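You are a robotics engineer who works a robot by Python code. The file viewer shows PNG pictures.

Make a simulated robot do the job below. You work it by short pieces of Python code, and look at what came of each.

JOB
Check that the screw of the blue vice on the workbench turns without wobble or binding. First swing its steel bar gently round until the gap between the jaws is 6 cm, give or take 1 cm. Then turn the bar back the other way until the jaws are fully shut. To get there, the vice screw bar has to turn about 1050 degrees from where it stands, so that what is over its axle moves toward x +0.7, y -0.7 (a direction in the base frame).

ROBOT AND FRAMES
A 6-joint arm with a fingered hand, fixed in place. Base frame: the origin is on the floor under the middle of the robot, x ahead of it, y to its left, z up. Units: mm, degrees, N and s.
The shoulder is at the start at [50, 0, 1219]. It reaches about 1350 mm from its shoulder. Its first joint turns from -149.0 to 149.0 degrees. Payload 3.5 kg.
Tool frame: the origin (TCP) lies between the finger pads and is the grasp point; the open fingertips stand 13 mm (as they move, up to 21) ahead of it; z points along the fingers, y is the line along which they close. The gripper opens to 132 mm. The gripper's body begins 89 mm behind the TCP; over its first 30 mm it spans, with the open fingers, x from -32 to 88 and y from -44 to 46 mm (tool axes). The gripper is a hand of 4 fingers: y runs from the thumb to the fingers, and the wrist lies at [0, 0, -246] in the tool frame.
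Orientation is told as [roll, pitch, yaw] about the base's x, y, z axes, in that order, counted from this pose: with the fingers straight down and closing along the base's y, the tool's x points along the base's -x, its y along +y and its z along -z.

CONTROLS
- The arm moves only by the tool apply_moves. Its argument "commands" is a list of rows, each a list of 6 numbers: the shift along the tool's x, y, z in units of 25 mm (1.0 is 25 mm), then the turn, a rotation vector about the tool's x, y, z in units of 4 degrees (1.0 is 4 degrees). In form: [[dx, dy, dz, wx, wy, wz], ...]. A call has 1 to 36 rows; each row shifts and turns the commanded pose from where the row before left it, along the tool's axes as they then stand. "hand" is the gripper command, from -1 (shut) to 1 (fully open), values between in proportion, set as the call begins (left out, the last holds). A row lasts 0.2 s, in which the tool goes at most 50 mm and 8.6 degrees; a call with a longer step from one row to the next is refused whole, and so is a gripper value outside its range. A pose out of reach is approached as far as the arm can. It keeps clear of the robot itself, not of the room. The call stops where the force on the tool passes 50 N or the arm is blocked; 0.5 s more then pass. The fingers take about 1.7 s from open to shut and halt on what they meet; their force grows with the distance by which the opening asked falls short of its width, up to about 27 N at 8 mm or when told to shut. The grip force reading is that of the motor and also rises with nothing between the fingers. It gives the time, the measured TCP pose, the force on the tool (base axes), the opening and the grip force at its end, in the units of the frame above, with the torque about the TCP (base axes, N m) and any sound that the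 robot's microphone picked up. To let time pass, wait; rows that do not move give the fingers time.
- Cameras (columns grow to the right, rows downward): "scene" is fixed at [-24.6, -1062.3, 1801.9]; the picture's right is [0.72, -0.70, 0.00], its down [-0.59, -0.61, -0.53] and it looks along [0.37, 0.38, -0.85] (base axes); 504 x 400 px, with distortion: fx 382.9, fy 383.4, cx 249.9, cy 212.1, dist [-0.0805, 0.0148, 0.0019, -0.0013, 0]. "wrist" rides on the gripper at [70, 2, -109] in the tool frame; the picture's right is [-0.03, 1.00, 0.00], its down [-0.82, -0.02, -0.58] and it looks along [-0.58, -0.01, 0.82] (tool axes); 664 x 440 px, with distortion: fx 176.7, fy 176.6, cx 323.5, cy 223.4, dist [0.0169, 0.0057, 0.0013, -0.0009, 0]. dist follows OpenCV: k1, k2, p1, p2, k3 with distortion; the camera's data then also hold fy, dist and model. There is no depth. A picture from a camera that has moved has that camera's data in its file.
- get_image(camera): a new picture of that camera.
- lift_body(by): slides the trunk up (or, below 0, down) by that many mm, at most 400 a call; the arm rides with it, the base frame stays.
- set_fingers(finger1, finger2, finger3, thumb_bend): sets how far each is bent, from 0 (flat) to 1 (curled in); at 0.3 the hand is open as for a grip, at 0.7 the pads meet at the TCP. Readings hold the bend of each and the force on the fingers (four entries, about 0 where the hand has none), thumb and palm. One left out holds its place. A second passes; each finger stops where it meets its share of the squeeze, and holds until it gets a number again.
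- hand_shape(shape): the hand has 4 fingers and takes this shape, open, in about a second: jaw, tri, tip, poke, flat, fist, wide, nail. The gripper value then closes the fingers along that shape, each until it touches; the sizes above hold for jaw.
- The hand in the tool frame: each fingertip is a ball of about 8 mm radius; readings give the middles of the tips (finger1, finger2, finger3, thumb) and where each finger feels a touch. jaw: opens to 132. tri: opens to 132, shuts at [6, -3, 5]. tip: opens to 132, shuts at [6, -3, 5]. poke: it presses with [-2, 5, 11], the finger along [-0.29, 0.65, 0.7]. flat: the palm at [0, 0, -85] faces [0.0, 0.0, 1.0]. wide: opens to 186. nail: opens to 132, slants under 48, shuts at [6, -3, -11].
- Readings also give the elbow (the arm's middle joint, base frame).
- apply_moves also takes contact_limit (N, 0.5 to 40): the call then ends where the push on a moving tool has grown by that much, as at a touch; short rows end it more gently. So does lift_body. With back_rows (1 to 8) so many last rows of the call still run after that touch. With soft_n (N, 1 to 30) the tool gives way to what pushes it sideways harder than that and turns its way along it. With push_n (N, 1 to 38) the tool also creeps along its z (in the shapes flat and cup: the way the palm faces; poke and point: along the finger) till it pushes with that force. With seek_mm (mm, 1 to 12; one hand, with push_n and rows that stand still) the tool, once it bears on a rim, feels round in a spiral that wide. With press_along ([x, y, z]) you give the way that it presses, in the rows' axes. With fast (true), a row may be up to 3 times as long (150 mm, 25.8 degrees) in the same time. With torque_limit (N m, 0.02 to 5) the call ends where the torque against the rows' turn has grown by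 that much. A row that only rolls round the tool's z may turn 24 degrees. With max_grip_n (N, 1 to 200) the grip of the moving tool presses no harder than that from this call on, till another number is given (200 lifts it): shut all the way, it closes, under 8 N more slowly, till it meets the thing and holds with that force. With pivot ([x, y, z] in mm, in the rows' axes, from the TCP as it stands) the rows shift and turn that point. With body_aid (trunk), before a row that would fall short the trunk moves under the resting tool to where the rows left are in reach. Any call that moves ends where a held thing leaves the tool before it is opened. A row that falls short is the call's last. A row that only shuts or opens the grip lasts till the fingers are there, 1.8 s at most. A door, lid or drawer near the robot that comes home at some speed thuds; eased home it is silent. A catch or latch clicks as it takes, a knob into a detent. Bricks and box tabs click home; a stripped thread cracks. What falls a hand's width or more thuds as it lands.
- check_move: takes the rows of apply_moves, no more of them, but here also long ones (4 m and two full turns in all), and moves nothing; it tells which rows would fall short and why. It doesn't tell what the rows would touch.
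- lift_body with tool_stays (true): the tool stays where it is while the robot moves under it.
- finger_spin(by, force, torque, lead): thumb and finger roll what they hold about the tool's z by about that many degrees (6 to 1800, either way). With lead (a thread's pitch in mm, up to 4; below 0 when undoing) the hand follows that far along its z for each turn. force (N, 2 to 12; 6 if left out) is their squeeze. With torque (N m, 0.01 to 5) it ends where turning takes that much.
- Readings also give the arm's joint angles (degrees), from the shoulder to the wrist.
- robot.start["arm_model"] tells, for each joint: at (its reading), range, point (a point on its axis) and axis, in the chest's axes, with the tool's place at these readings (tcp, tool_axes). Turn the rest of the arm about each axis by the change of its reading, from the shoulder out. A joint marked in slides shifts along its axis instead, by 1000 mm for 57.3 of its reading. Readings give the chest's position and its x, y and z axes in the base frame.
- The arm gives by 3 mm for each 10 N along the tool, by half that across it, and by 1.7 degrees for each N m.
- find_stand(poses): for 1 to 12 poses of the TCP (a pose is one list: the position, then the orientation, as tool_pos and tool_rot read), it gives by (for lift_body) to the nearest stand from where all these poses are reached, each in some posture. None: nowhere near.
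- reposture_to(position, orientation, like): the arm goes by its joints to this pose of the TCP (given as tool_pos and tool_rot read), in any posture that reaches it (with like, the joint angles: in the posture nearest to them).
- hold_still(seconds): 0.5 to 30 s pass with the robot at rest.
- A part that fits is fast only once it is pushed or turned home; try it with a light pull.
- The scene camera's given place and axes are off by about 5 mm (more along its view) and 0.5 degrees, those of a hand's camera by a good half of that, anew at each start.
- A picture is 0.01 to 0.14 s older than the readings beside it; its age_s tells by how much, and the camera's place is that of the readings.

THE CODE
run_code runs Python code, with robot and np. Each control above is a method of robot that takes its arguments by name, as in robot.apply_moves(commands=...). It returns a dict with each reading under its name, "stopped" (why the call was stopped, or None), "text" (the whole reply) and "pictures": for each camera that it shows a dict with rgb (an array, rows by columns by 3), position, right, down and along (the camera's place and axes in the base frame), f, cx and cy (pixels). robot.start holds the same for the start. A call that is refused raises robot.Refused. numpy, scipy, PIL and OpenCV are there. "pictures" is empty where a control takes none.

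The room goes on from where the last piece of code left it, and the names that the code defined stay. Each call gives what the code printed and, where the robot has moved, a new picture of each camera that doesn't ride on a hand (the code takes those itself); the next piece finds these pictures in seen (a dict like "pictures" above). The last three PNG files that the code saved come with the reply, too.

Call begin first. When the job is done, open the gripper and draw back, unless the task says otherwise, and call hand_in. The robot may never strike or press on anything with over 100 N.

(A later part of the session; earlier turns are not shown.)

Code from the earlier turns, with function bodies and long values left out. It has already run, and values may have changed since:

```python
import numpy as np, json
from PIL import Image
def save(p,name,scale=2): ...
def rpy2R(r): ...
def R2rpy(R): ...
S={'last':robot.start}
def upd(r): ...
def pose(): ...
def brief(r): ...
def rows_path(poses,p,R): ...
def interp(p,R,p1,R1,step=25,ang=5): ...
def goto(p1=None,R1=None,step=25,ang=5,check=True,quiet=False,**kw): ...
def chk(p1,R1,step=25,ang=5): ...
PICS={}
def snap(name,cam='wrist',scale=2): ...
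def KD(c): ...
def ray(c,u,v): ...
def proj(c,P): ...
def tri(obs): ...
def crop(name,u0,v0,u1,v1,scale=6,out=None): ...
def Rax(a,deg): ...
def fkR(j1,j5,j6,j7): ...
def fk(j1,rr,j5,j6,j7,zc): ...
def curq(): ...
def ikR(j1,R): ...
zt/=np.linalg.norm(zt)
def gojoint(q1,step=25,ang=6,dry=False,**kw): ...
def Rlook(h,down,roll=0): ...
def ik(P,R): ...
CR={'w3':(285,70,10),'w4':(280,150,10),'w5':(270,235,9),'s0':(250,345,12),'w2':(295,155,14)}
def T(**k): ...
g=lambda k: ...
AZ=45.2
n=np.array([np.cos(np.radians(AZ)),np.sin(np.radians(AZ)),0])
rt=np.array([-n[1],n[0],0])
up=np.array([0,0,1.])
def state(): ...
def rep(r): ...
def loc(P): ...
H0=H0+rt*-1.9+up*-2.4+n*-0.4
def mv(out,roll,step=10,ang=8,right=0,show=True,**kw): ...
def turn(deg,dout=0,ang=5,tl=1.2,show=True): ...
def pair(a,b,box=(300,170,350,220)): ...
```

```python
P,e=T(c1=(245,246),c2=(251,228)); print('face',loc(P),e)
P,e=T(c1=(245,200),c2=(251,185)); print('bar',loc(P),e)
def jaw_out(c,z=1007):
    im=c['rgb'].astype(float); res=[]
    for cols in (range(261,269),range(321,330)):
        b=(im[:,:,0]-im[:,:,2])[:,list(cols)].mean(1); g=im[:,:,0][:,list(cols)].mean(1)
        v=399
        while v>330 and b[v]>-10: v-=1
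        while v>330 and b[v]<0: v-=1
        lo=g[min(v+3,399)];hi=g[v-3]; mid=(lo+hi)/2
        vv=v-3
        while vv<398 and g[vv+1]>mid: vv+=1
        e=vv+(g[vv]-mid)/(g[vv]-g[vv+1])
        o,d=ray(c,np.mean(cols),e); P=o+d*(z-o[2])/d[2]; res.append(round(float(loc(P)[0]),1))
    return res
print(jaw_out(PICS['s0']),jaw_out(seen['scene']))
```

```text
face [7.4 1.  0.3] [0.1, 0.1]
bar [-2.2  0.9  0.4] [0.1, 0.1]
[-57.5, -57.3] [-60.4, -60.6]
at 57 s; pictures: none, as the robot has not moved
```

```python
J0=-57.4; GAP0=23.4
def scene_gap(name=None):
    c=robot.get_image(camera='scene')['pictures']['scene']
    if name: PICS[name]=c
    j=jaw_out(c); return GAP0+np.mean(j)-J0,j
G={'bar':-2.8,'half':-1,'lead':6.5,'log':[]}
def stroke(sgn,deg=180,tl=0.6):
    start=-60 if sgn>0 else 120
    b=G['bar']
    r=mv(b+33,start,show=False,ang=16 if False else 8)
    if r['stopped'] or 'out of reach' in r['text']: rep(r); return False
    if abs(state()['roll']-start)>1.5: mv(b+33,start,show=False)
    r=mv(b+2,start,step=5,contact_limit=4,show=False)
    if r['stopped'] or 'out of reach' in r['text']: print('insert');rep(r); return False
    d=sgn*G['lead']*deg/360
    for k in range(2):
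        r=turn(sgn*(deg+6)/2,d/2,ang=6,tl=tl,show=True)
        if r['stopped'] or 'out of reach' in r['text']: return False
    turn(-sgn*5.5,0,show=False)
    G['bar']+=d; G['half']+=sgn*deg/180
    r=mv(G['bar']+33,state()['roll'],show=False)
    g,j=scene_gap(); G['log'].append((G['half'],g)); print('half turns',G['half'],'gap(scene) %.1f'%g,j,'bar model %.1f'%G['bar'])
    return not r['stopped']
for i in range(2):
    if not stroke(+1): break
snap('d1')
```

```text
{'out': -1.8, 'right': -0.1, 'up': 1.2, 'roll': 33.1, 'tilt': (-0.3, 0.2)} F(out,rt,up) [ 0.   0.  -1.1] Tcw -0.06 ff [0.2, 0.0, 1.2, 0.0, 0.0, 0.0] stop None
   > touch: [-, -, [-12.8, -53.9, 1.3], -]
{'out': 1.2, 'right': 0.2, 'up': 2.9, 'roll': 125.9, 'tilt': (-0.0, 0.2)} F(out,rt,up) [ 0.1  0.9 -0.3] Tcw -0.02 ff [1.2, 0.0, 0.0, 0.1, 0.0, 0.1] stop None
   > touch: [[11.7, 53.9, 1.3], -, -, -]
half turns 0.0 gap(scene) 23.4 [-57.5, -57.3] bar model 0.5
{'out': 5.5, 'right': -0.8, 'up': 0.0, 'roll': 33.1, 'tilt': (0.1, 0.1)} F(out,rt,up) [ 2.  -0.1 -0.7] Tcw -0.09 ff [0.8, 0.0, 1.1, 0.0, 0.0, 0.0] stop None
   > touch: [[10.6, 52.8, 4.0], -, [-12.4, -53.9, 4.1], -]
{'out': 6.6, 'right': -1.2, 'up': 1.0, 'roll': 126.1, 'tilt': (-0.2, 0.1)} F(out,rt,up) [-0.3  2.3 -0.2] Tcw -0.08 ff [1.6, 0.0, 0.0, 0.0, 0.1, 0.0] stop None
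   > touch: [[11.9, 52.0, 3.8], -, -, -]
half turns 1.0 gap(scene) 26.5 [-54.3, -54.3] bar model 3.7
at 89 s; pictures: scene, d1.png
```

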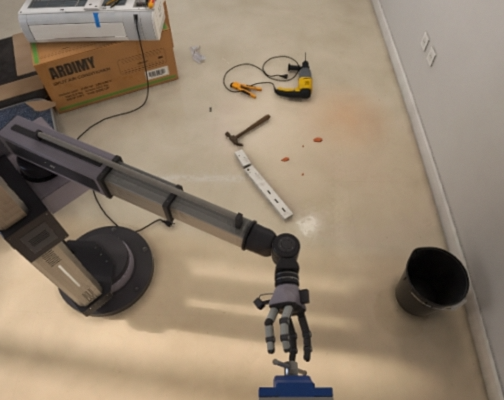

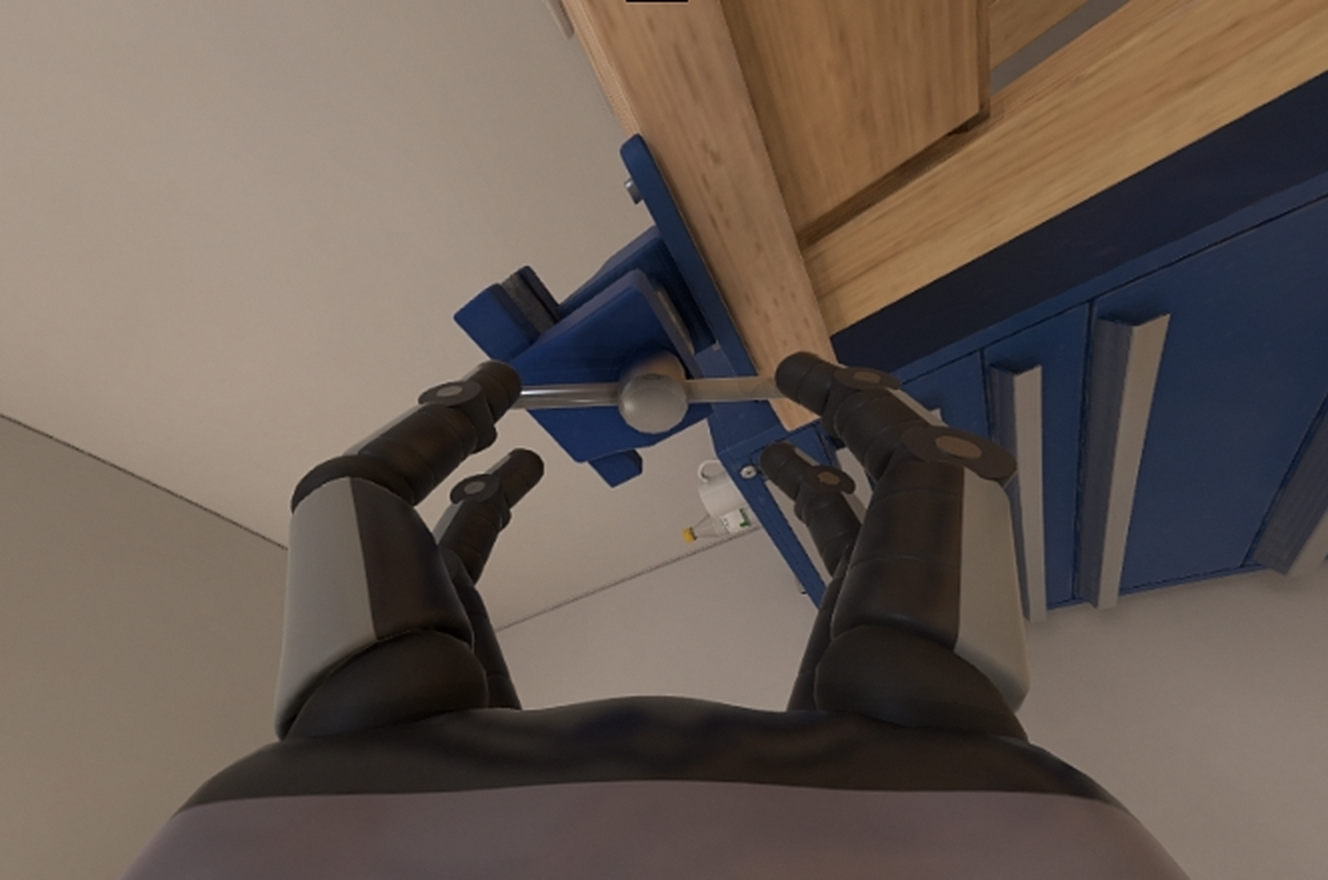

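```python
G['lead']=6.2
for i in range(5):
    if not stroke(+1): break
    g=G['log'][-1][1]
    if abs((g-GAP0)-G['bar'])>3: print('model mismatch'); break
    G['bar']=0.5*G['bar']+0.5*(g-GAP0)
snap('d2')
```

```text
{'out': 6.5, 'right': -0.1, 'up': 0.5, 'roll': 33.0, 'tilt': (0.0, 0.1)} F(out,rt,up) [-0.1  0.6 -1.5] Tcw -0.06 ff [0.1, 0.0, 1.2, 0.0, 0.0, 0.0] stop None
   > touch: [-, -, [-11.5, -51.8, 2.7], -]
{'out': 9.2, 'right': 1.2, 'up': 1.1, 'roll': 126.0, 'tilt': (0.2, 0.2)} F(out,rt,up) [ 0.8  0.9 -0.2] Tcw -0.11 ff [1.0, 0.1, 0.5, 0.1, 0.0, 0.0] stop None
   > touch: [[11.6, 53.5, 4.5], -, [-11.4, -53.9, 4.2], -]
half turns 2.0 gap(scene) 29.4 [-51.4, -51.4] bar model 6.8
{'out': 12.6, 'right': -1.6, 'up': 0.3, 'roll': 32.8, 'tilt': (0.1, 0.1)} F(out,rt,up) [-0.7 -0.1  1.2] Tcw -0.08 ff [0.6, 0.0, 0.6, 0.0, 0.0, 0.0] stop None
   > touch: [[11.3, 52.3, 4.3], -, [-11.2, -53.1, 5.2], -]
{'out': 13.5, 'right': 0.0, 'up': 2.2, 'roll': 125.9, 'tilt': (-0.2, 0.2)} F(out,rt,up) [ 0.4  1.3 -0.5] Tcw -0.07 ff [1.1, 0.0, 0.1, 0.1, 0.0, 0.0] stop None
   > touch: [[12.0, 51.8, 5.0], -, -, -]
half turns 3.0 gap(scene) 32.4 [-48.4, -48.4] bar model 9.5
{'out': 13.2, 'right': -0.2, 'up': -0.1, 'roll': 32.7, 'tilt': (0.3, -0.0)} F(out,rt,up) [-0.6  0.1 -0.4] Tcw -0.07 ff [0.4, 0.1, 0.8, 0.0, 0.0, 0.0] stop None
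   > touch: [[11.1, 53.3, 4.3], -, [-11.0, -53.6, 4.1], -]
{'out': 15.2, 'right': 0.0, 'up': 0.8, 'roll': 125.9, 'tilt': (0.2, 0.1)} F(out,rt,up) [-0.9 -0.4 -0.2] Tcw -0.10 ff [1.0, 0.0, 0.7, 0.0, 0.0, 0.0] stop None
   > touch: [[12.5, 52.0, 4.6], -, [-11.3, -52.8, 4.1], -]
half turns 4.0 gap(scene) 35.3 [-45.6, -45.3] bar model 12.3
{'out': 16.0, 'right': 0.6, 'up': 0.7, 'roll': 32.8, 'tilt': (-0.2, -0.1)} F(out,rt,up) [ 0.6 -0.6 -1.3] Tcw -0.04 ff [0.2, 0.1, 0.9, 0.0, 0.1, 0.0] stop None
   > touch: [-, -, [-11.9, -52.8, 3.5], -]
{'out': 16.6, 'right': 0.5, 'up': 0.1, 'roll': 126.0, 'tilt': (-0.0, 0.1)} F(out,rt,up) [ 0.3 -0.1  0.4] Tcw -0.16 ff [1.2, 0.0, 0.8, 0.0, 0.0, 0.0] stop None
   > touch: [[11.9, 53.3, 2.9], -, [-10.9, -53.7, 3.5], -]
half turns 5.0 gap(scene) 38.3 [-42.7, -42.3] bar model 15.2
{'out': 16.2, 'right': 0.5, 'up': 1.7, 'roll': 33.1, 'tilt': (0.0, 0.1)} F(out,rt,up) [-0.8 -0.4 -1.9] Tcw -0.08 ff [0.0, 0.0, 1.6, 0.1, 0.0, 0.0] stop None
   > touch: [-, -, [-12.2, -52.9, 1.4], -]
{'out': 16.7, 'right': 1.0, 'up': -0.6, 'roll': 126.2, 'tilt': (0.3, -0.0)} F(out,rt,up) [ 0.5 -1.5  1.1] Tcw -0.10 ff [0.1, 0.0, 1.5, 0.1, 0.0, 0.1] stop None
   > touch: [-, -, [-12.1, -54.2, 0.6], -]
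half turns 6.0 gap(scene) 41.4 [-39.4, -39.4] bar model 18.2
at 169 s; pictures: scene, d2.png
```

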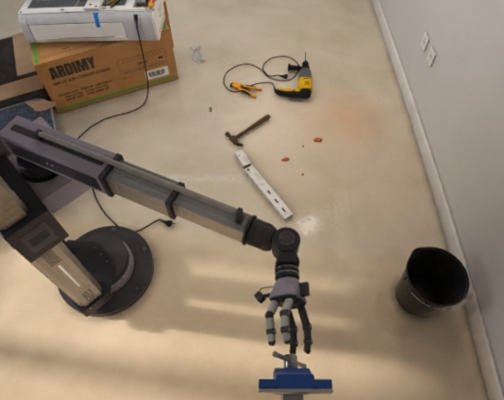

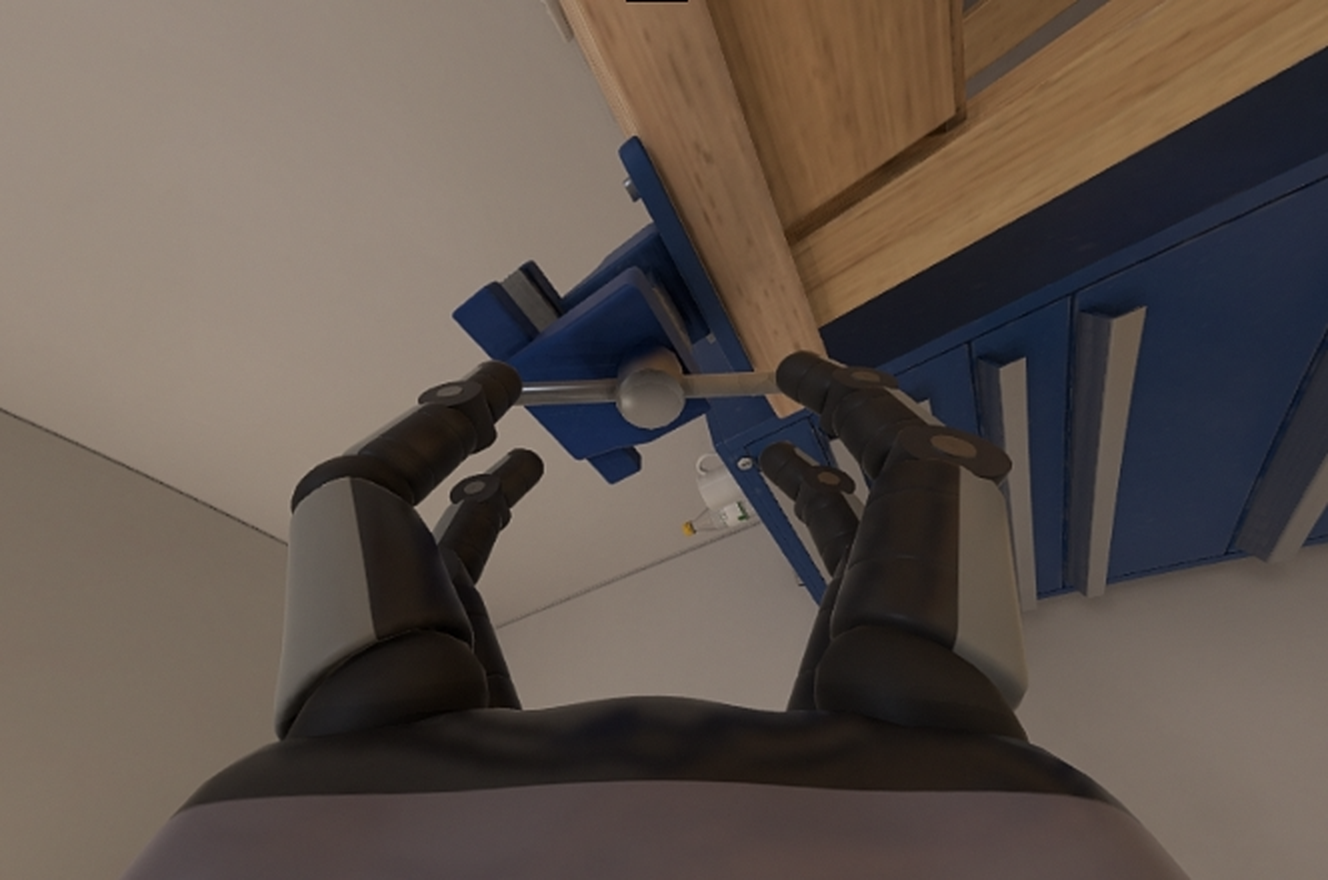

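```python
G['lead']=6.0
for i in range(6):
    if not stroke(+1): break
    g=G['log'][-1][1]
    if abs((g-GAP0)-G['bar'])>3: print('model mismatch'); break
snap('d3')
```

```text
{'out': 21.4, 'right': -0.2, 'up': 0.3, 'roll': 33.1, 'tilt': (-0.2, 0.1)} F(out,rt,up) [-0.1  0.2 -1. ] Tcw -0.06 ff [0.3, 0.0, 1.1, 0.0, 0.0, 0.0] stop None
   > touch: [-, -, [-12.6, -52.8, 1.8], -]
{'out': 22.2, 'right': 0.5, 'up': 0.2, 'roll': 126.1, 'tilt': (0.1, 0.1)} F(out,rt,up) [ 0.6  0.1 -0.3] Tcw -0.07 ff [1.0, 0.0, 0.6, 0.1, 0.1, 0.1] stop None
   > touch: [[11.8, 53.1, 2.1], -, [-10.5, -53.9, 1.9], -]
half turns 7.0 gap(scene) 44.4 [-36.2, -36.6] bar model 21.1
{'out': 25.7, 'right': 0.3, 'up': 0.5, 'roll': 32.9, 'tilt': (-0.0, -0.1)} F(out,rt,up) [-0.8 -0.6 -0.4] Tcw -0.07 ff [0.5, 0.1, 0.6, 0.0, 0.1, 0.0] stop None
   > touch: [[11.2, 53.3, 2.6], -, [-10.9, -52.9, 2.5], -]
{'out': 26.0, 'right': -0.9, 'up': 0.8, 'roll': 125.8, 'tilt': (0.2, -0.0)} F(out,rt,up) [-0.3 -0.1 -0.6] Tcw -0.11 ff [0.8, 0.0, 0.7, 0.0, 0.1, 0.0] stop None
   > touch: [[10.7, 53.3, 2.6], -, [-10.5, -52.7, 3.5], -]
half turns 8.0 gap(scene) 47.3 [-33.5, -33.4] bar model 24.1
{'out': 26.5, 'right': -0.7, 'up': -0.4, 'roll': 32.9, 'tilt': (-0.3, -0.0)} F(out,rt,up) [ 0.3 -0.8  0.9] Tcw -0.07 ff [1.0, 0.0, 0.4, 0.0, 0.0, 0.1] stop None
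   > touch: [[11.9, 54.0, 2.5], -, [-11.2, -52.9, 3.1], -]
{'out': 29.6, 'right': -1.1, 'up': 0.2, 'roll': 125.8, 'tilt': (-0.4, -0.1)} F(out,rt,up) [0.1 1.8 0.1] Tcw -0.07 ff [1.4, 0.0, 0.1, 0.0, 0.0, 0.0] stop None
   > touch: [[12.1, 53.2, 3.4], -, -, -]
half turns 9.0 gap(scene) 50.5 [-30.5, -30.1] bar model 27.1
{'out': 31.2, 'right': -0.5, 'up': 0.0, 'roll': 33.0, 'tilt': (-0.1, -0.1)} F(out,rt,up) [-0.2  0.4  0.6] Tcw -0.08 ff [1.2, 0.0, 0.6, 0.0, 0.0, 0.0] stop None
   > touch: [[12.0, 52.9, 2.3], -, [-10.7, -53.0, 3.8], -]
{'out': 33.7, 'right': 0.2, 'up': 0.3, 'roll': 125.9, 'tilt': (-0.0, 0.1)} F(out,rt,up) [-0.6  1.3 -1.3] Tcw -0.13 ff [1.6, 0.0, 0.4, 0.0, 0.0, 0.0] stop None
   > touch: [[12.3, 52.7, 3.8], -, [-11.2, -53.0, 3.6], -]
half turns 10.0 gap(scene) 53.3 [-27.6, -27.3] bar model 30.1
{'out': 34.3, 'right': 0.0, 'up': -0.3, 'roll': 33.1, 'tilt': (-0.3, 0.1)} F(out,rt,up) [-0.5  0.1 -0.8] Tcw -0.11 ff [0.9, 0.0, 1.1, 0.1, 0.0, 0.1] stop None
   > touch: [[10.6, 52.6, 2.9], -, [-11.4, -52.9, 4.1], -]
{'out': 34.6, 'right': 0.9, 'up': 1.2, 'roll': 125.9, 'tilt': (-0.2, -0.0)} F(out,rt,up) [ 0.4 -0.7 -0.4] Tcw -0.11 ff [1.1, 0.0, 0.7, 0.0, 0.1, 0.1] stop None
   > touch: [[12.1, 53.2, 4.0], -, [-11.2, -52.0, 2.8], -]
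half turns 11.0 gap(scene) 56.3 [-24.5, -24.4] bar model 33.1
{'out': 36.5, 'right': 1.2, 'up': 0.3, 'roll': 33.0, 'tilt': (-0.3, -0.1)} F(out,rt,up) [0.9 0.4 0.4] Tcw -0.07 ff [1.1, 0.1, 0.4, 0.0, 0.1, 0.0] stop None
   > touch: [[11.8, 53.1, 1.2], -, [-11.5, -54.4, 3.1], -]
{'out': 39.4, 'right': -0.8, 'up': 1.4, 'roll': 126.1, 'tilt': (-0.0, 0.1)} F(out,rt,up) [-0.6  1.9  0. ] Tcw -0.11 ff [1.7, 0.0, 0.1, 0.0, 0.1, 0.0] stop None
   > touch: [[12.1, 53.3, 1.7], -, -, -]
half turns 12.0 gap(scene) 59.4 [-21.2, -21.6] bar model 36.1
at 266 s; pictures: scene, d3.png
```

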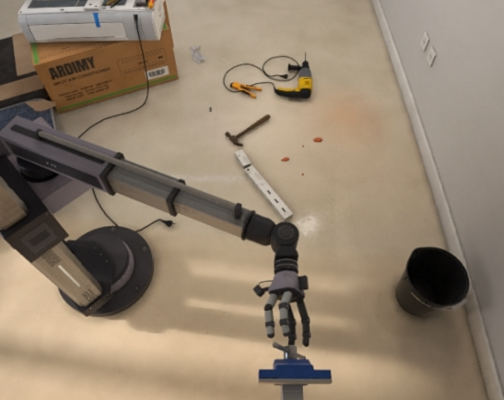

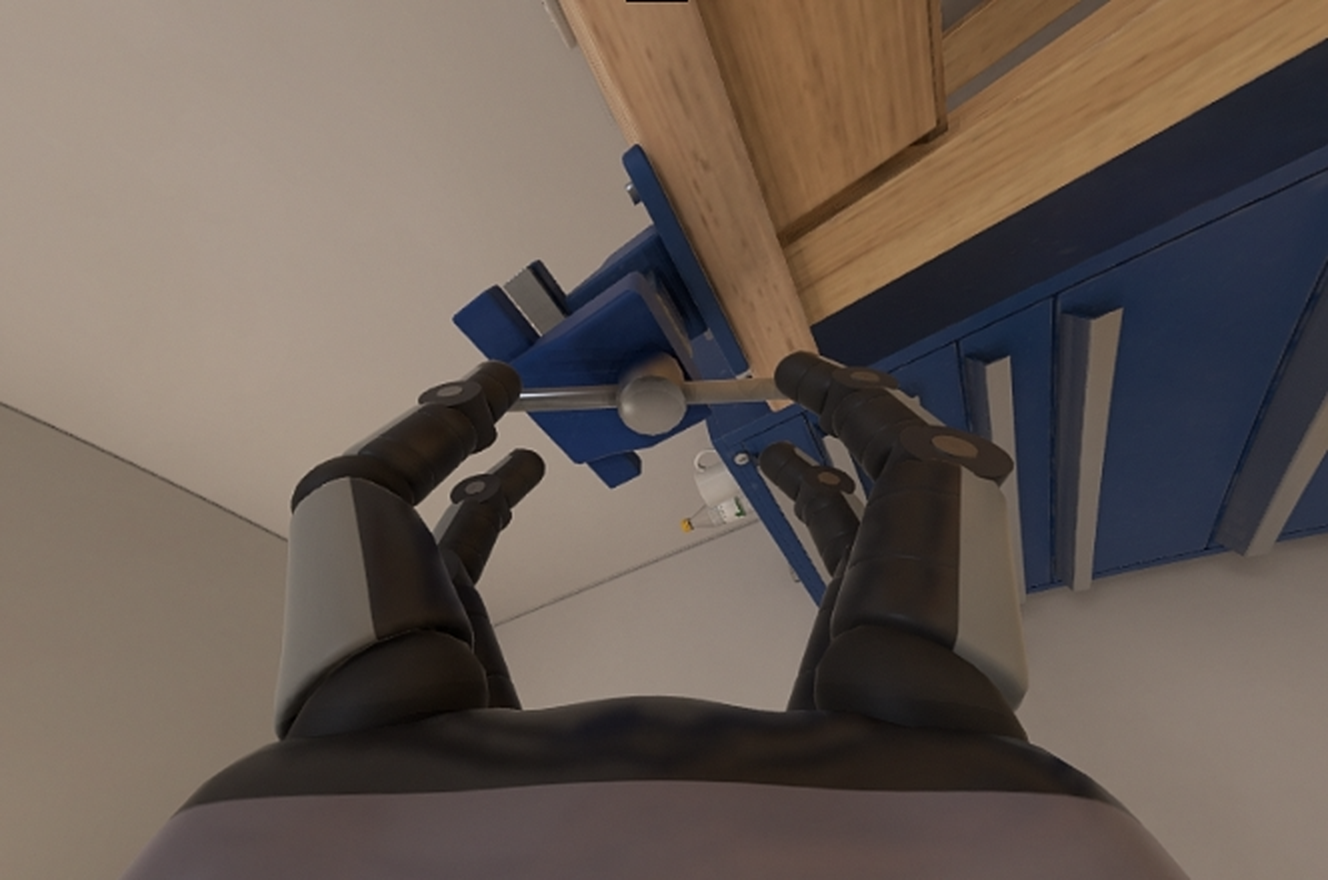

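```python
mv(120,state()['roll']); mv(140,0)
r=upd(robot.lift_body(by=float(1300-S['last']['chest position'][2]))); rep(r)
q,z=ik([200,-965,1176],Rlook(zt,30)); gojoint(q); snap('e4')
q,z=ik([60,-1100,1150],Rlook(zt,38)); gojoint(q); snap('e5')
crop('e4',280,150,380,270,9); CR['e4']=(280,150,9); crop('e5',265,235,395,345,9); CR['e5']=(265,235,9)
```

```text
{'out': 119.0, 'right': 0.6, 'up': -1.6, 'roll': 120.5, 'tilt': (0.1, -0.1)} F(out,rt,up) [-0.8  0.7  0.2] Tcw 0.02 ff [0.1, 0.1, 0.0, 0.1, 0.0, 0.0] stop None
{'out': 140.5, 'right': 1.0, 'up': -0.2, 'roll': -0.0, 'tilt': (-0.4, 0.0)} F(out,rt,up) [-0.1 -0.4 -0.2] Tcw 0.03 ff [0.0, 0.1, 0.0, 0.0, 0.1, 0.0] stop None
{'out': 139.2, 'right': 0.8, 'up': 373.7, 'roll': 0.1, 'tilt': (-0.3, -0.1)} F(out,rt,up) [-0.5 -0.2  0. ] Tcw 0.01 ff [0.0, 0.1, 0.0, 0.1, 0.0, 0.0] stop None
{'stopped': None, 'time_s': 277.6, 'tool_pos': [198.8, -965.7, 1177.8], 'tool_rot': [0.1, 60.1, 43.7], 'contact_force': [-0.4, -0.2, -0.4], 'torque': [-0.01, -0.02, -0.01], 'grip_width': 85.7, 'joint angles': [69.6, 0.0, 11.2, 11.3, 122.2, 70.0, -12.2], 'chest position': [1.2, -0.3, 1302.1]}
   > joints allow a turn about the tool's z of: [180.0, -160.0]
{'stopped': None, 'time_s': 279.9, 'tool_pos': [59.7, -1100.1, 1147.8], 'tool_rot': [0.1, 51.9, 43.7], 'contact_force': [0.3, -0.4, 0.8], 'torque': [0.03, 0.02, 0.0], 'grip_width': 85.7, 'joint angles': [81.2, 0.0, 14.2, 14.3, 133.7, 63.3, -23.2], 'chest position': [1.2, -0.3, 1302.0]}
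   > joints allow a turn about the tool's z of: [190.0, -140.0]
at 280 s; pictures: scene, e5.png, e4_c.png, e5_c.png
```

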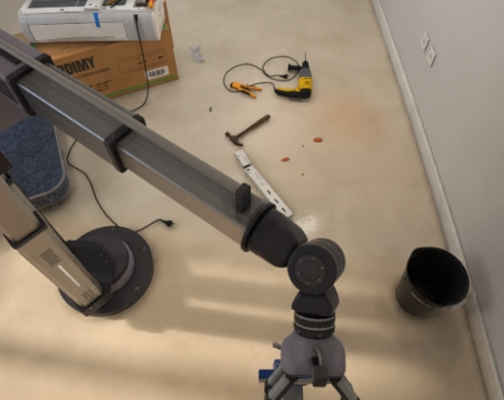

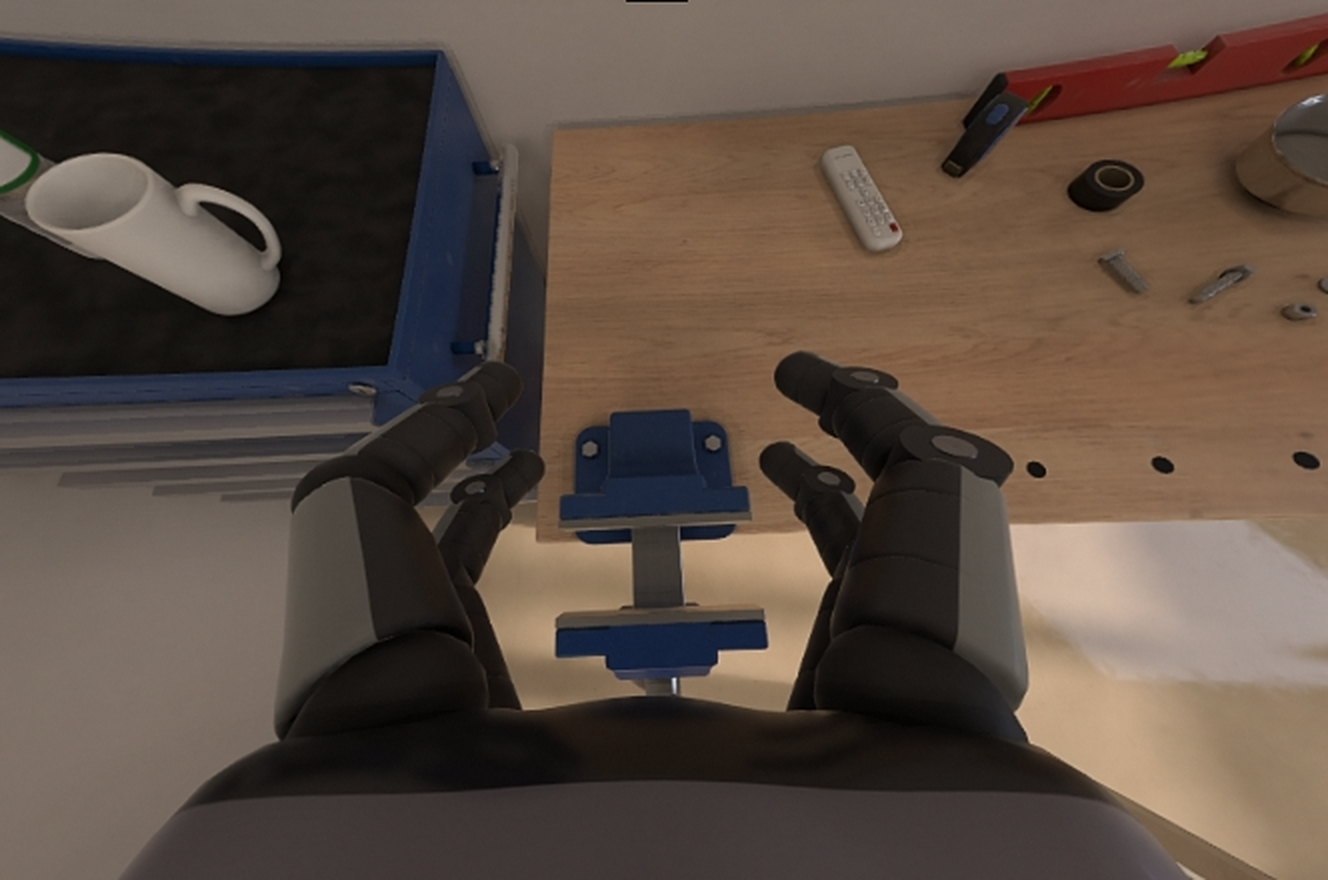

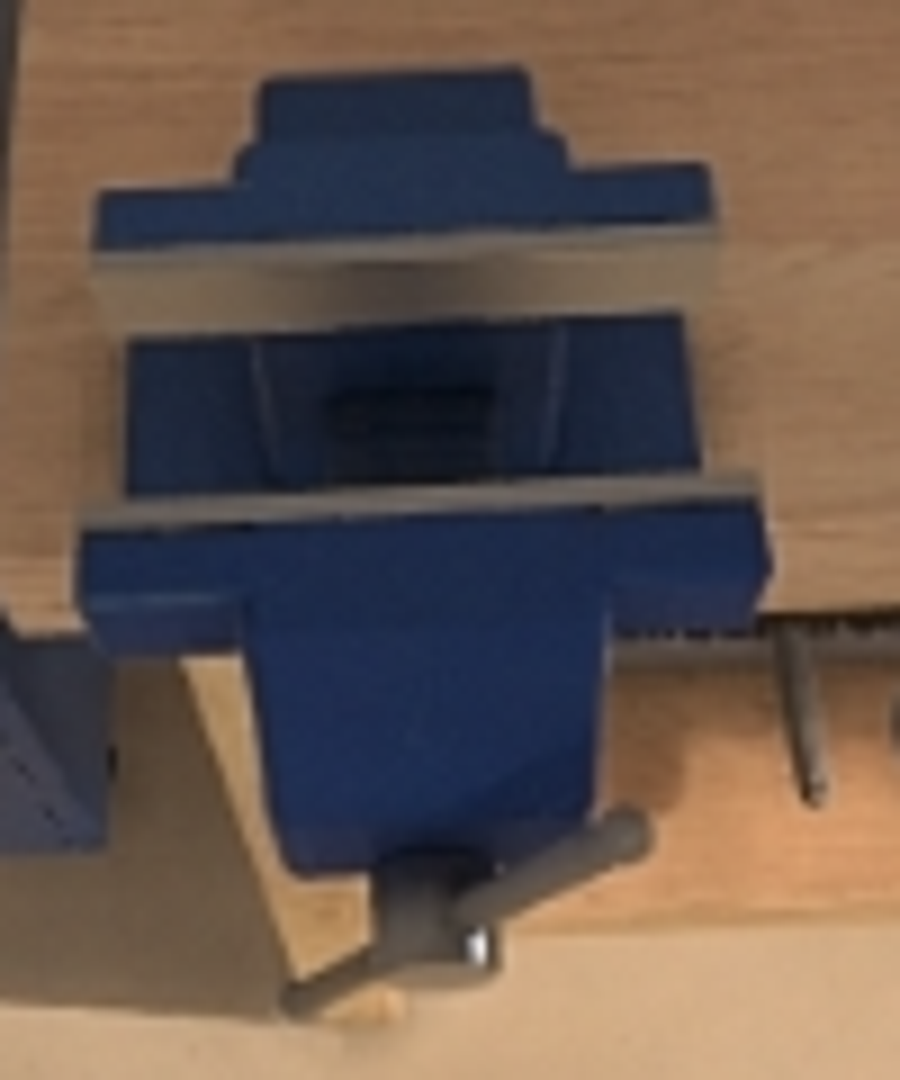

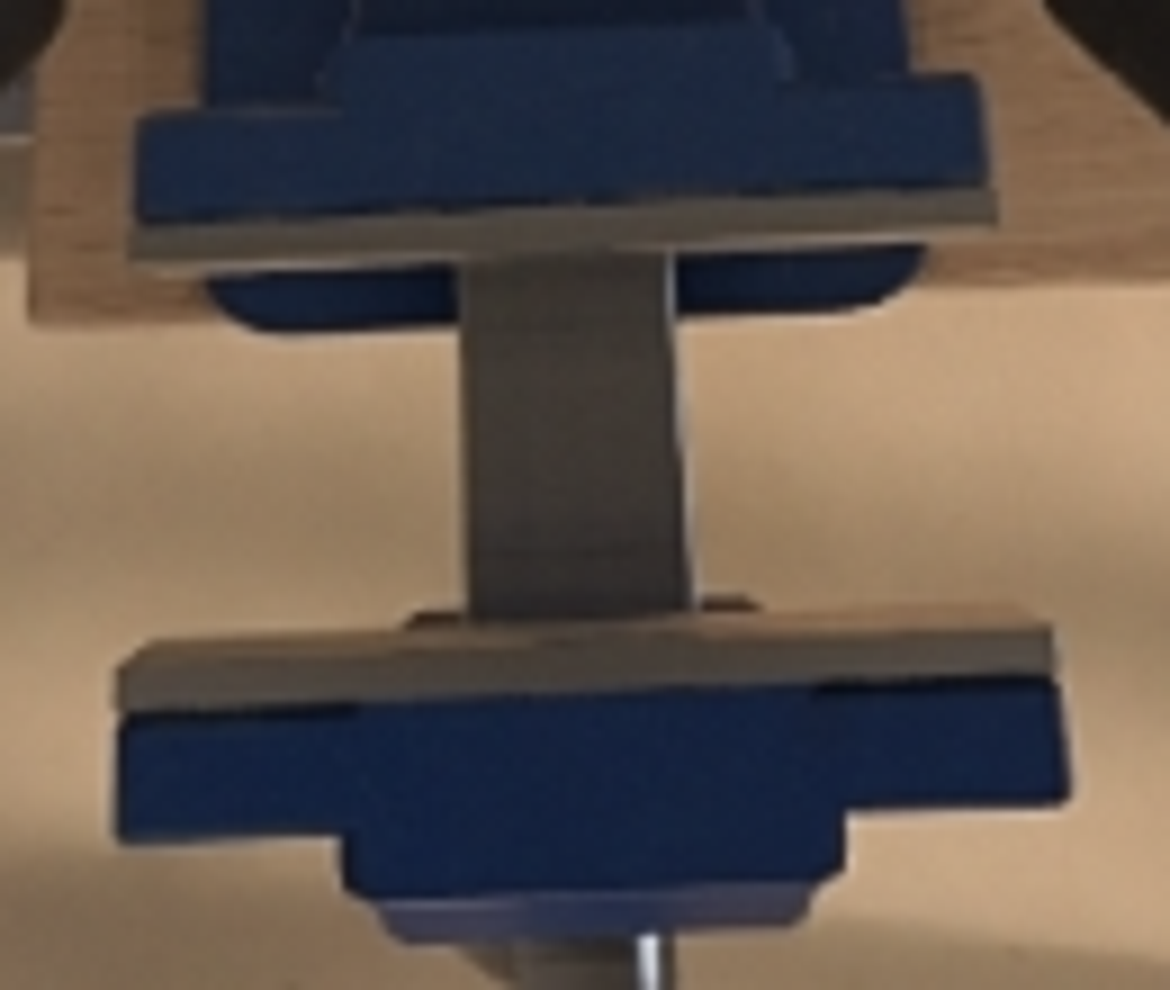

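```python
E={'movL':T(e4=(79,508),e5=(117,668)),'movR':T(e4=(757,473),e5=(1052,624)),'fixL':T(e4=(92,268),e5=(129,266)),'fixR':T(e4=(716,238),e5=(997,224))}
for k,v in E.items():print(k,loc(v[0]),v[1])
print('gap',loc(E['movL'][0])[0]-loc(E['fixL'][0])[0],loc(E['movR'][0])[0]-loc(E['fixR'][0])[0])
r=upd(robot.hold_still(seconds=2))
```

```text
movL [-37.  -69.5  76.5] [1.0, 1.0]
movR [-37.5  73.2  78.3] [1.0, 1.0]
fixL [-96.7 -68.5  80.6] [0.9, 0.9]
fixR [-96.8  71.5  81.9] [1.2, 1.2]
gap 59.69443836622735 59.22031731761144
at 282 s; pictures: scene
```

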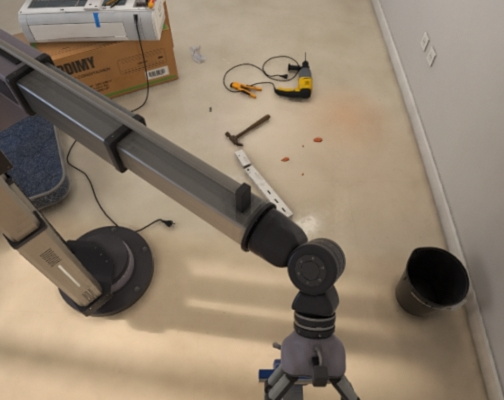

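```python
q,z=ik(H0+n*140,Rlook(-n,0)); gojoint(q)
r=upd(robot.lift_body(by=-200)); rep(r)
r=upd(robot.lift_body(by=float(H0[2]+0.5-S['last']['tool_pos'][2]))); rep(r)
mv(80,60); mv(70,120); snap('f1')
```

```text
{'stopped': None, 'time_s': 285.6, 'tool_pos': [243.0, -917.0, 1300.7], 'tool_rot': [14.3, 89.9, 59.5], 'contact_force': [0.4, 0.0, 0.3], 'torque': [-0.02, 0.01, 0.01], 'grip_width': 85.7, 'joint angles': [63.8, 0.0, 10.0, 10.0, 90.1, 71.0, -0.1], 'chest position': [1.1, -0.4, 1302.2]}
   > joints allow a turn about the tool's z of: [170.0, -170.0]
{'out': 140.0, 'right': 0.2, 'up': 175.2, 'roll': -0.0, 'tilt': (-0.0, 0.1)} F(out,rt,up) [-0.1 -0.3  0.2] Tcw -0.02 ff [0.0, 0.0, 0.1, 0.1, 0.0, 0.1] stop None
{'out': 141.1, 'right': -1.6, 'up': -0.9, 'roll': -0.0, 'tilt': (-0.0, 0.2)} F(out,rt,up) [ 0.2 -0.1 -0.5] Tcw -0.03 ff [0.0, 0.0, 0.1, 0.0, 0.0, 0.0] stop None
{'out': 78.9, 'right': 0.9, 'up': 0.2, 'roll': 60.0, 'tilt': (-0.2, -0.0)} F(out,rt,up) [ 0.7 -0.   0. ] Tcw 0.03 ff [0.0, 0.0, 0.0, 0.0, 0.1, 0.1] stop None
{'out': 69.1, 'right': 0.5, 'up': 0.3, 'roll': 120.4, 'tilt': (-0.2, 0.3)} F(out,rt,up) [ 0.3  0.6 -0.9] Tcw -0.01 ff [0.0, 0.0, 0.0, 0.1, 0.1, 0.0] stop None
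at 295 s; pictures: scene, f1.png
```

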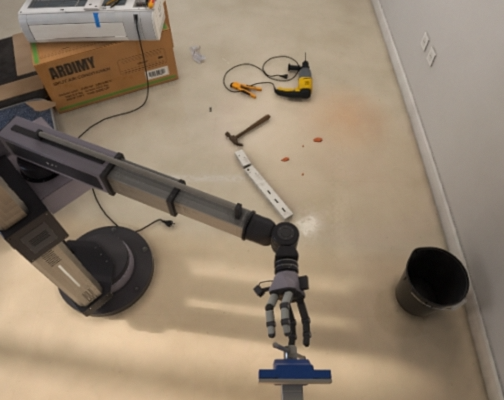

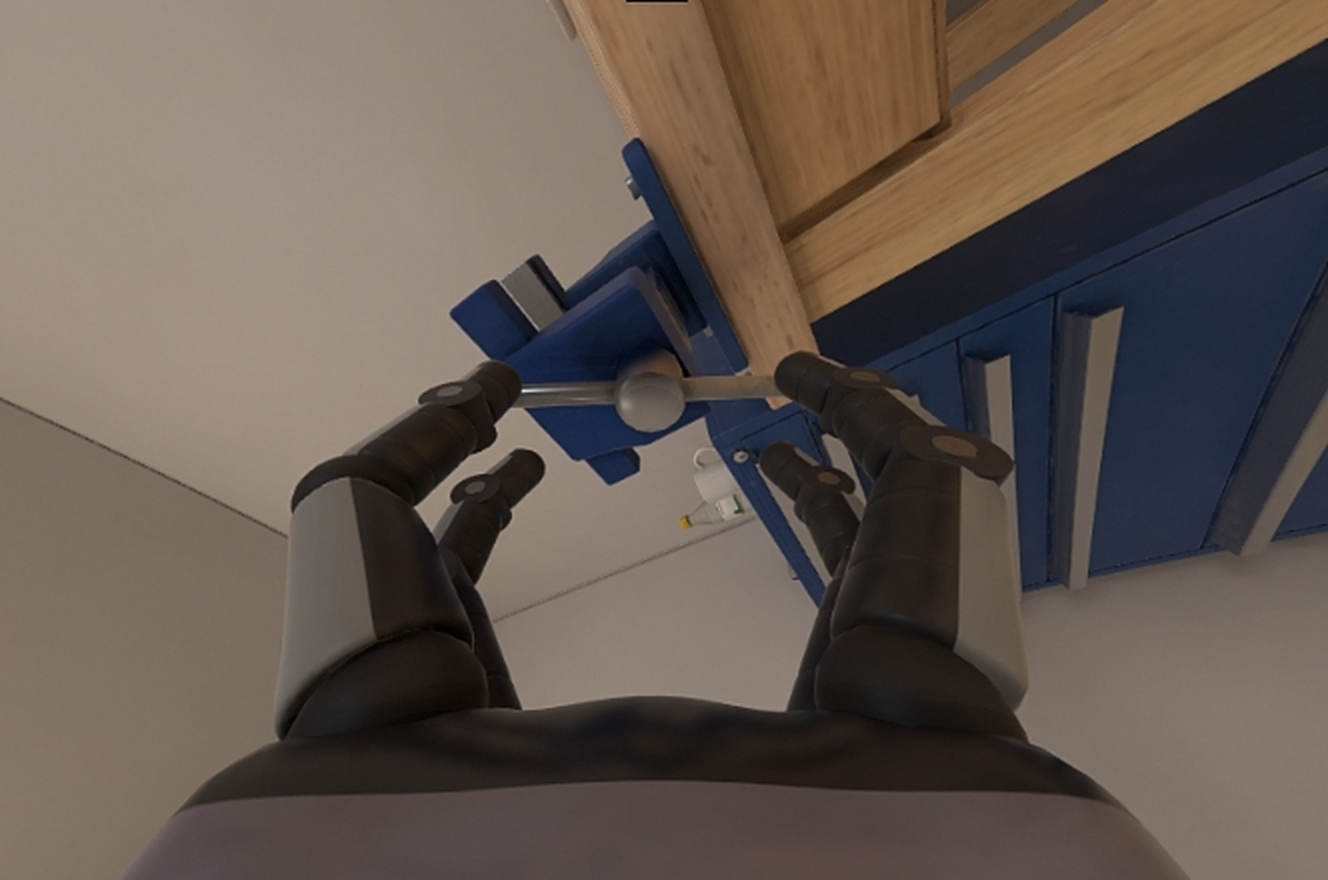

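```python
for i in range(7):
    if not stroke(-1): break
    g=G['log'][-1][1]
    if abs((g-GAP0)-G['bar'])>3: print('model mismatch'); break
snap('f2')
```

```text
{'out': 36.3, 'right': -0.6, 'up': 0.1, 'roll': 27.1, 'tilt': (0.0, 0.2)} F(out,rt,up) [-0.4 -0.4 -0.2] Tcw 0.09 ff [0.1, 1.2, 0.0, 0.0, 0.8, 0.0] stop None
   > touch: [-, [-11.7, 53.4, 1.7], -, [11.8, -53.2, 2.5]]
{'out': 34.3, 'right': 0.4, 'up': 0.4, 'roll': -66.0, 'tilt': (-0.1, 0.5)} F(out,rt,up) [ 0.6  0.3 -0.3] Tcw 0.07 ff [0.2, 1.1, 0.0, 0.1, 0.5, 0.1] stop None
   > touch: [-, [-12.4, 52.6, 3.9], -, [11.3, -52.5, 1.7]]
half turns 11.0 gap(scene) 56.4 [-24.4, -24.3] bar model 33.1
{'out': 32.7, 'right': 0.2, 'up': 0.3, 'roll': 27.4, 'tilt': (0.1, 0.2)} F(out,rt,up) [-0.8  0.   0.9] Tcw 0.07 ff [0.1, 0.5, 0.0, 0.0, 0.7, 0.1] stop None
   > touch: [-, [-10.7, 53.4, 2.0], -, [9.6, -52.4, 2.8]]
{'out': 31.6, 'right': 0.7, 'up': -0.1, 'roll': -65.6, 'tilt': (-0.3, 0.3)} F(out,rt,up) [-0.3  0.6 -0.2] Tcw 0.04 ff [0.1, 0.7, 0.0, 0.0, 0.4, 0.1] stop None
   > touch: [-, [-11.8, 52.5, 2.7], -, [9.8, -51.4, 1.8]]
half turns 10.0 gap(scene) 53.4 [-27.6, -27.2] bar model 30.1
{'out': 29.9, 'right': -0.9, 'up': 0.5, 'roll': 27.2, 'tilt': (-0.4, 0.2)} F(out,rt,up) [-0.7 -1.  -0.3] Tcw 0.10 ff [0.0, 0.9, 0.1, 0.1, 0.5, 0.1] stop None
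   > touch: [-, [-11.3, 54.3, 1.1], -, [11.2, -52.2, 2.2]]
{'out': 28.7, 'right': 1.1, 'up': 0.3, 'roll': -65.8, 'tilt': (-0.1, 0.3)} F(out,rt,up) [ 0.7 -0.3  0.3] Tcw 0.09 ff [0.1, 0.6, 0.0, 0.0, 1.1, 0.0] stop None
   > touch: [-, [-11.4, 53.1, 1.4], -, [10.6, -52.0, 1.8]]
half turns 9.0 gap(scene) 50.5 [-30.5, -30.1] bar model 27.1
{'out': 26.9, 'right': -1.5, 'up': 0.2, 'roll': 27.0, 'tilt': (-0.1, 0.3)} F(out,rt,up) [ 0.4 -0.6  0.1] Tcw 0.08 ff [0.0, 0.6, 0.1, 0.0, 0.6, 0.1] stop None
   > touch: [-, [-10.7, 54.1, 2.4], -, [11.2, -52.3, 3.4]]
{'out': 26.1, 'right': -0.5, 'up': 0.5, 'roll': -66.0, 'tilt': (-0.3, 0.1)} F(out,rt,up) [-0.1  0.5 -1. ] Tcw 0.07 ff [0.1, 1.7, 0.1, 0.0, 0.0, 0.1] stop None
   > touch: [-, [-11.9, 53.5, 1.5], -, -]
half turns 8.0 gap(scene) 47.4 [-33.4, -33.4] bar model 24.1
{'out': 23.9, 'right': -0.2, 'up': 0.3, 'roll': 27.0, 'tilt': (0.3, 0.2)} F(out,rt,up) [ 0.3 -1.  -1.6] Tcw 0.11 ff [0.0, 0.8, 0.0, 0.1, 0.9, 0.1] stop None
   > touch: [-, [-10.9, 52.4, 3.9], -, [12.2, -52.3, 3.4]]
{'out': 23.0, 'right': -0.6, 'up': 0.6, 'roll': -66.1, 'tilt': (-0.1, 0.3)} F(out,rt,up) [-0.5 -0.1 -1.1] Tcw 0.03 ff [0.0, 0.9, 0.1, 0.1, 0.1, 0.0] stop None
   > touch: [-, [-12.0, 52.7, 3.1], -, -]
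half turns 7.0 gap(scene) 44.4 [-36.2, -36.6] bar model 21.1
{'out': 22.6, 'right': -0.6, 'up': 0.6, 'roll': 27.1, 'tilt': (-0.0, 0.3)} F(out,rt,up) [ 0.1  0.5 -1. ] Tcw 0.07 ff [0.0, 0.5, 0.0, 0.0, 0.7, 0.0] stop None
   > touch: [-, [-10.9, 52.5, 2.2], -, [11.4, -53.4, 2.5]]
{'out': 20.1, 'right': 1.4, 'up': 1.7, 'roll': -66.0, 'tilt': (-0.2, 0.3)} F(out,rt,up) [ 0.   0.6 -0.9] Tcw 0.05 ff [0.0, 1.4, 0.0, 0.1, 0.2, 0.0] stop None
   > touch: [-, [-12.6, 52.6, 1.9], -, -]
half turns 6.0 gap(scene) 41.4 [-39.4, -39.4] bar model 18.1
{'out': 19.1, 'right': -0.4, 'up': 0.5, 'roll': 27.1, 'tilt': (0.0, 0.2)} F(out,rt,up) [-1.   0.  -1.1] Tcw 0.06 ff [0.0, 1.1, 0.1, 0.0, 0.4, 0.0] stop None
   > touch: [-, [-11.8, 53.8, 2.4], -, [12.0, -51.4, 2.6]]
{'out': 17.8, 'right': 0.8, 'up': -0.1, 'roll': -65.7, 'tilt': (-0.1, 0.4)} F(out,rt,up) [ 0.1 -0.1  1.4] Tcw 0.08 ff [0.0, 0.3, 0.0, 0.0, 0.8, 0.0] stop None
   > touch: [-, -, -, [10.9, -51.6, 3.2]]
half turns 5.0 gap(scene) 38.3 [-42.7, -42.3] bar model 15.1
at 401 s; pictures: scene, f2.png
```

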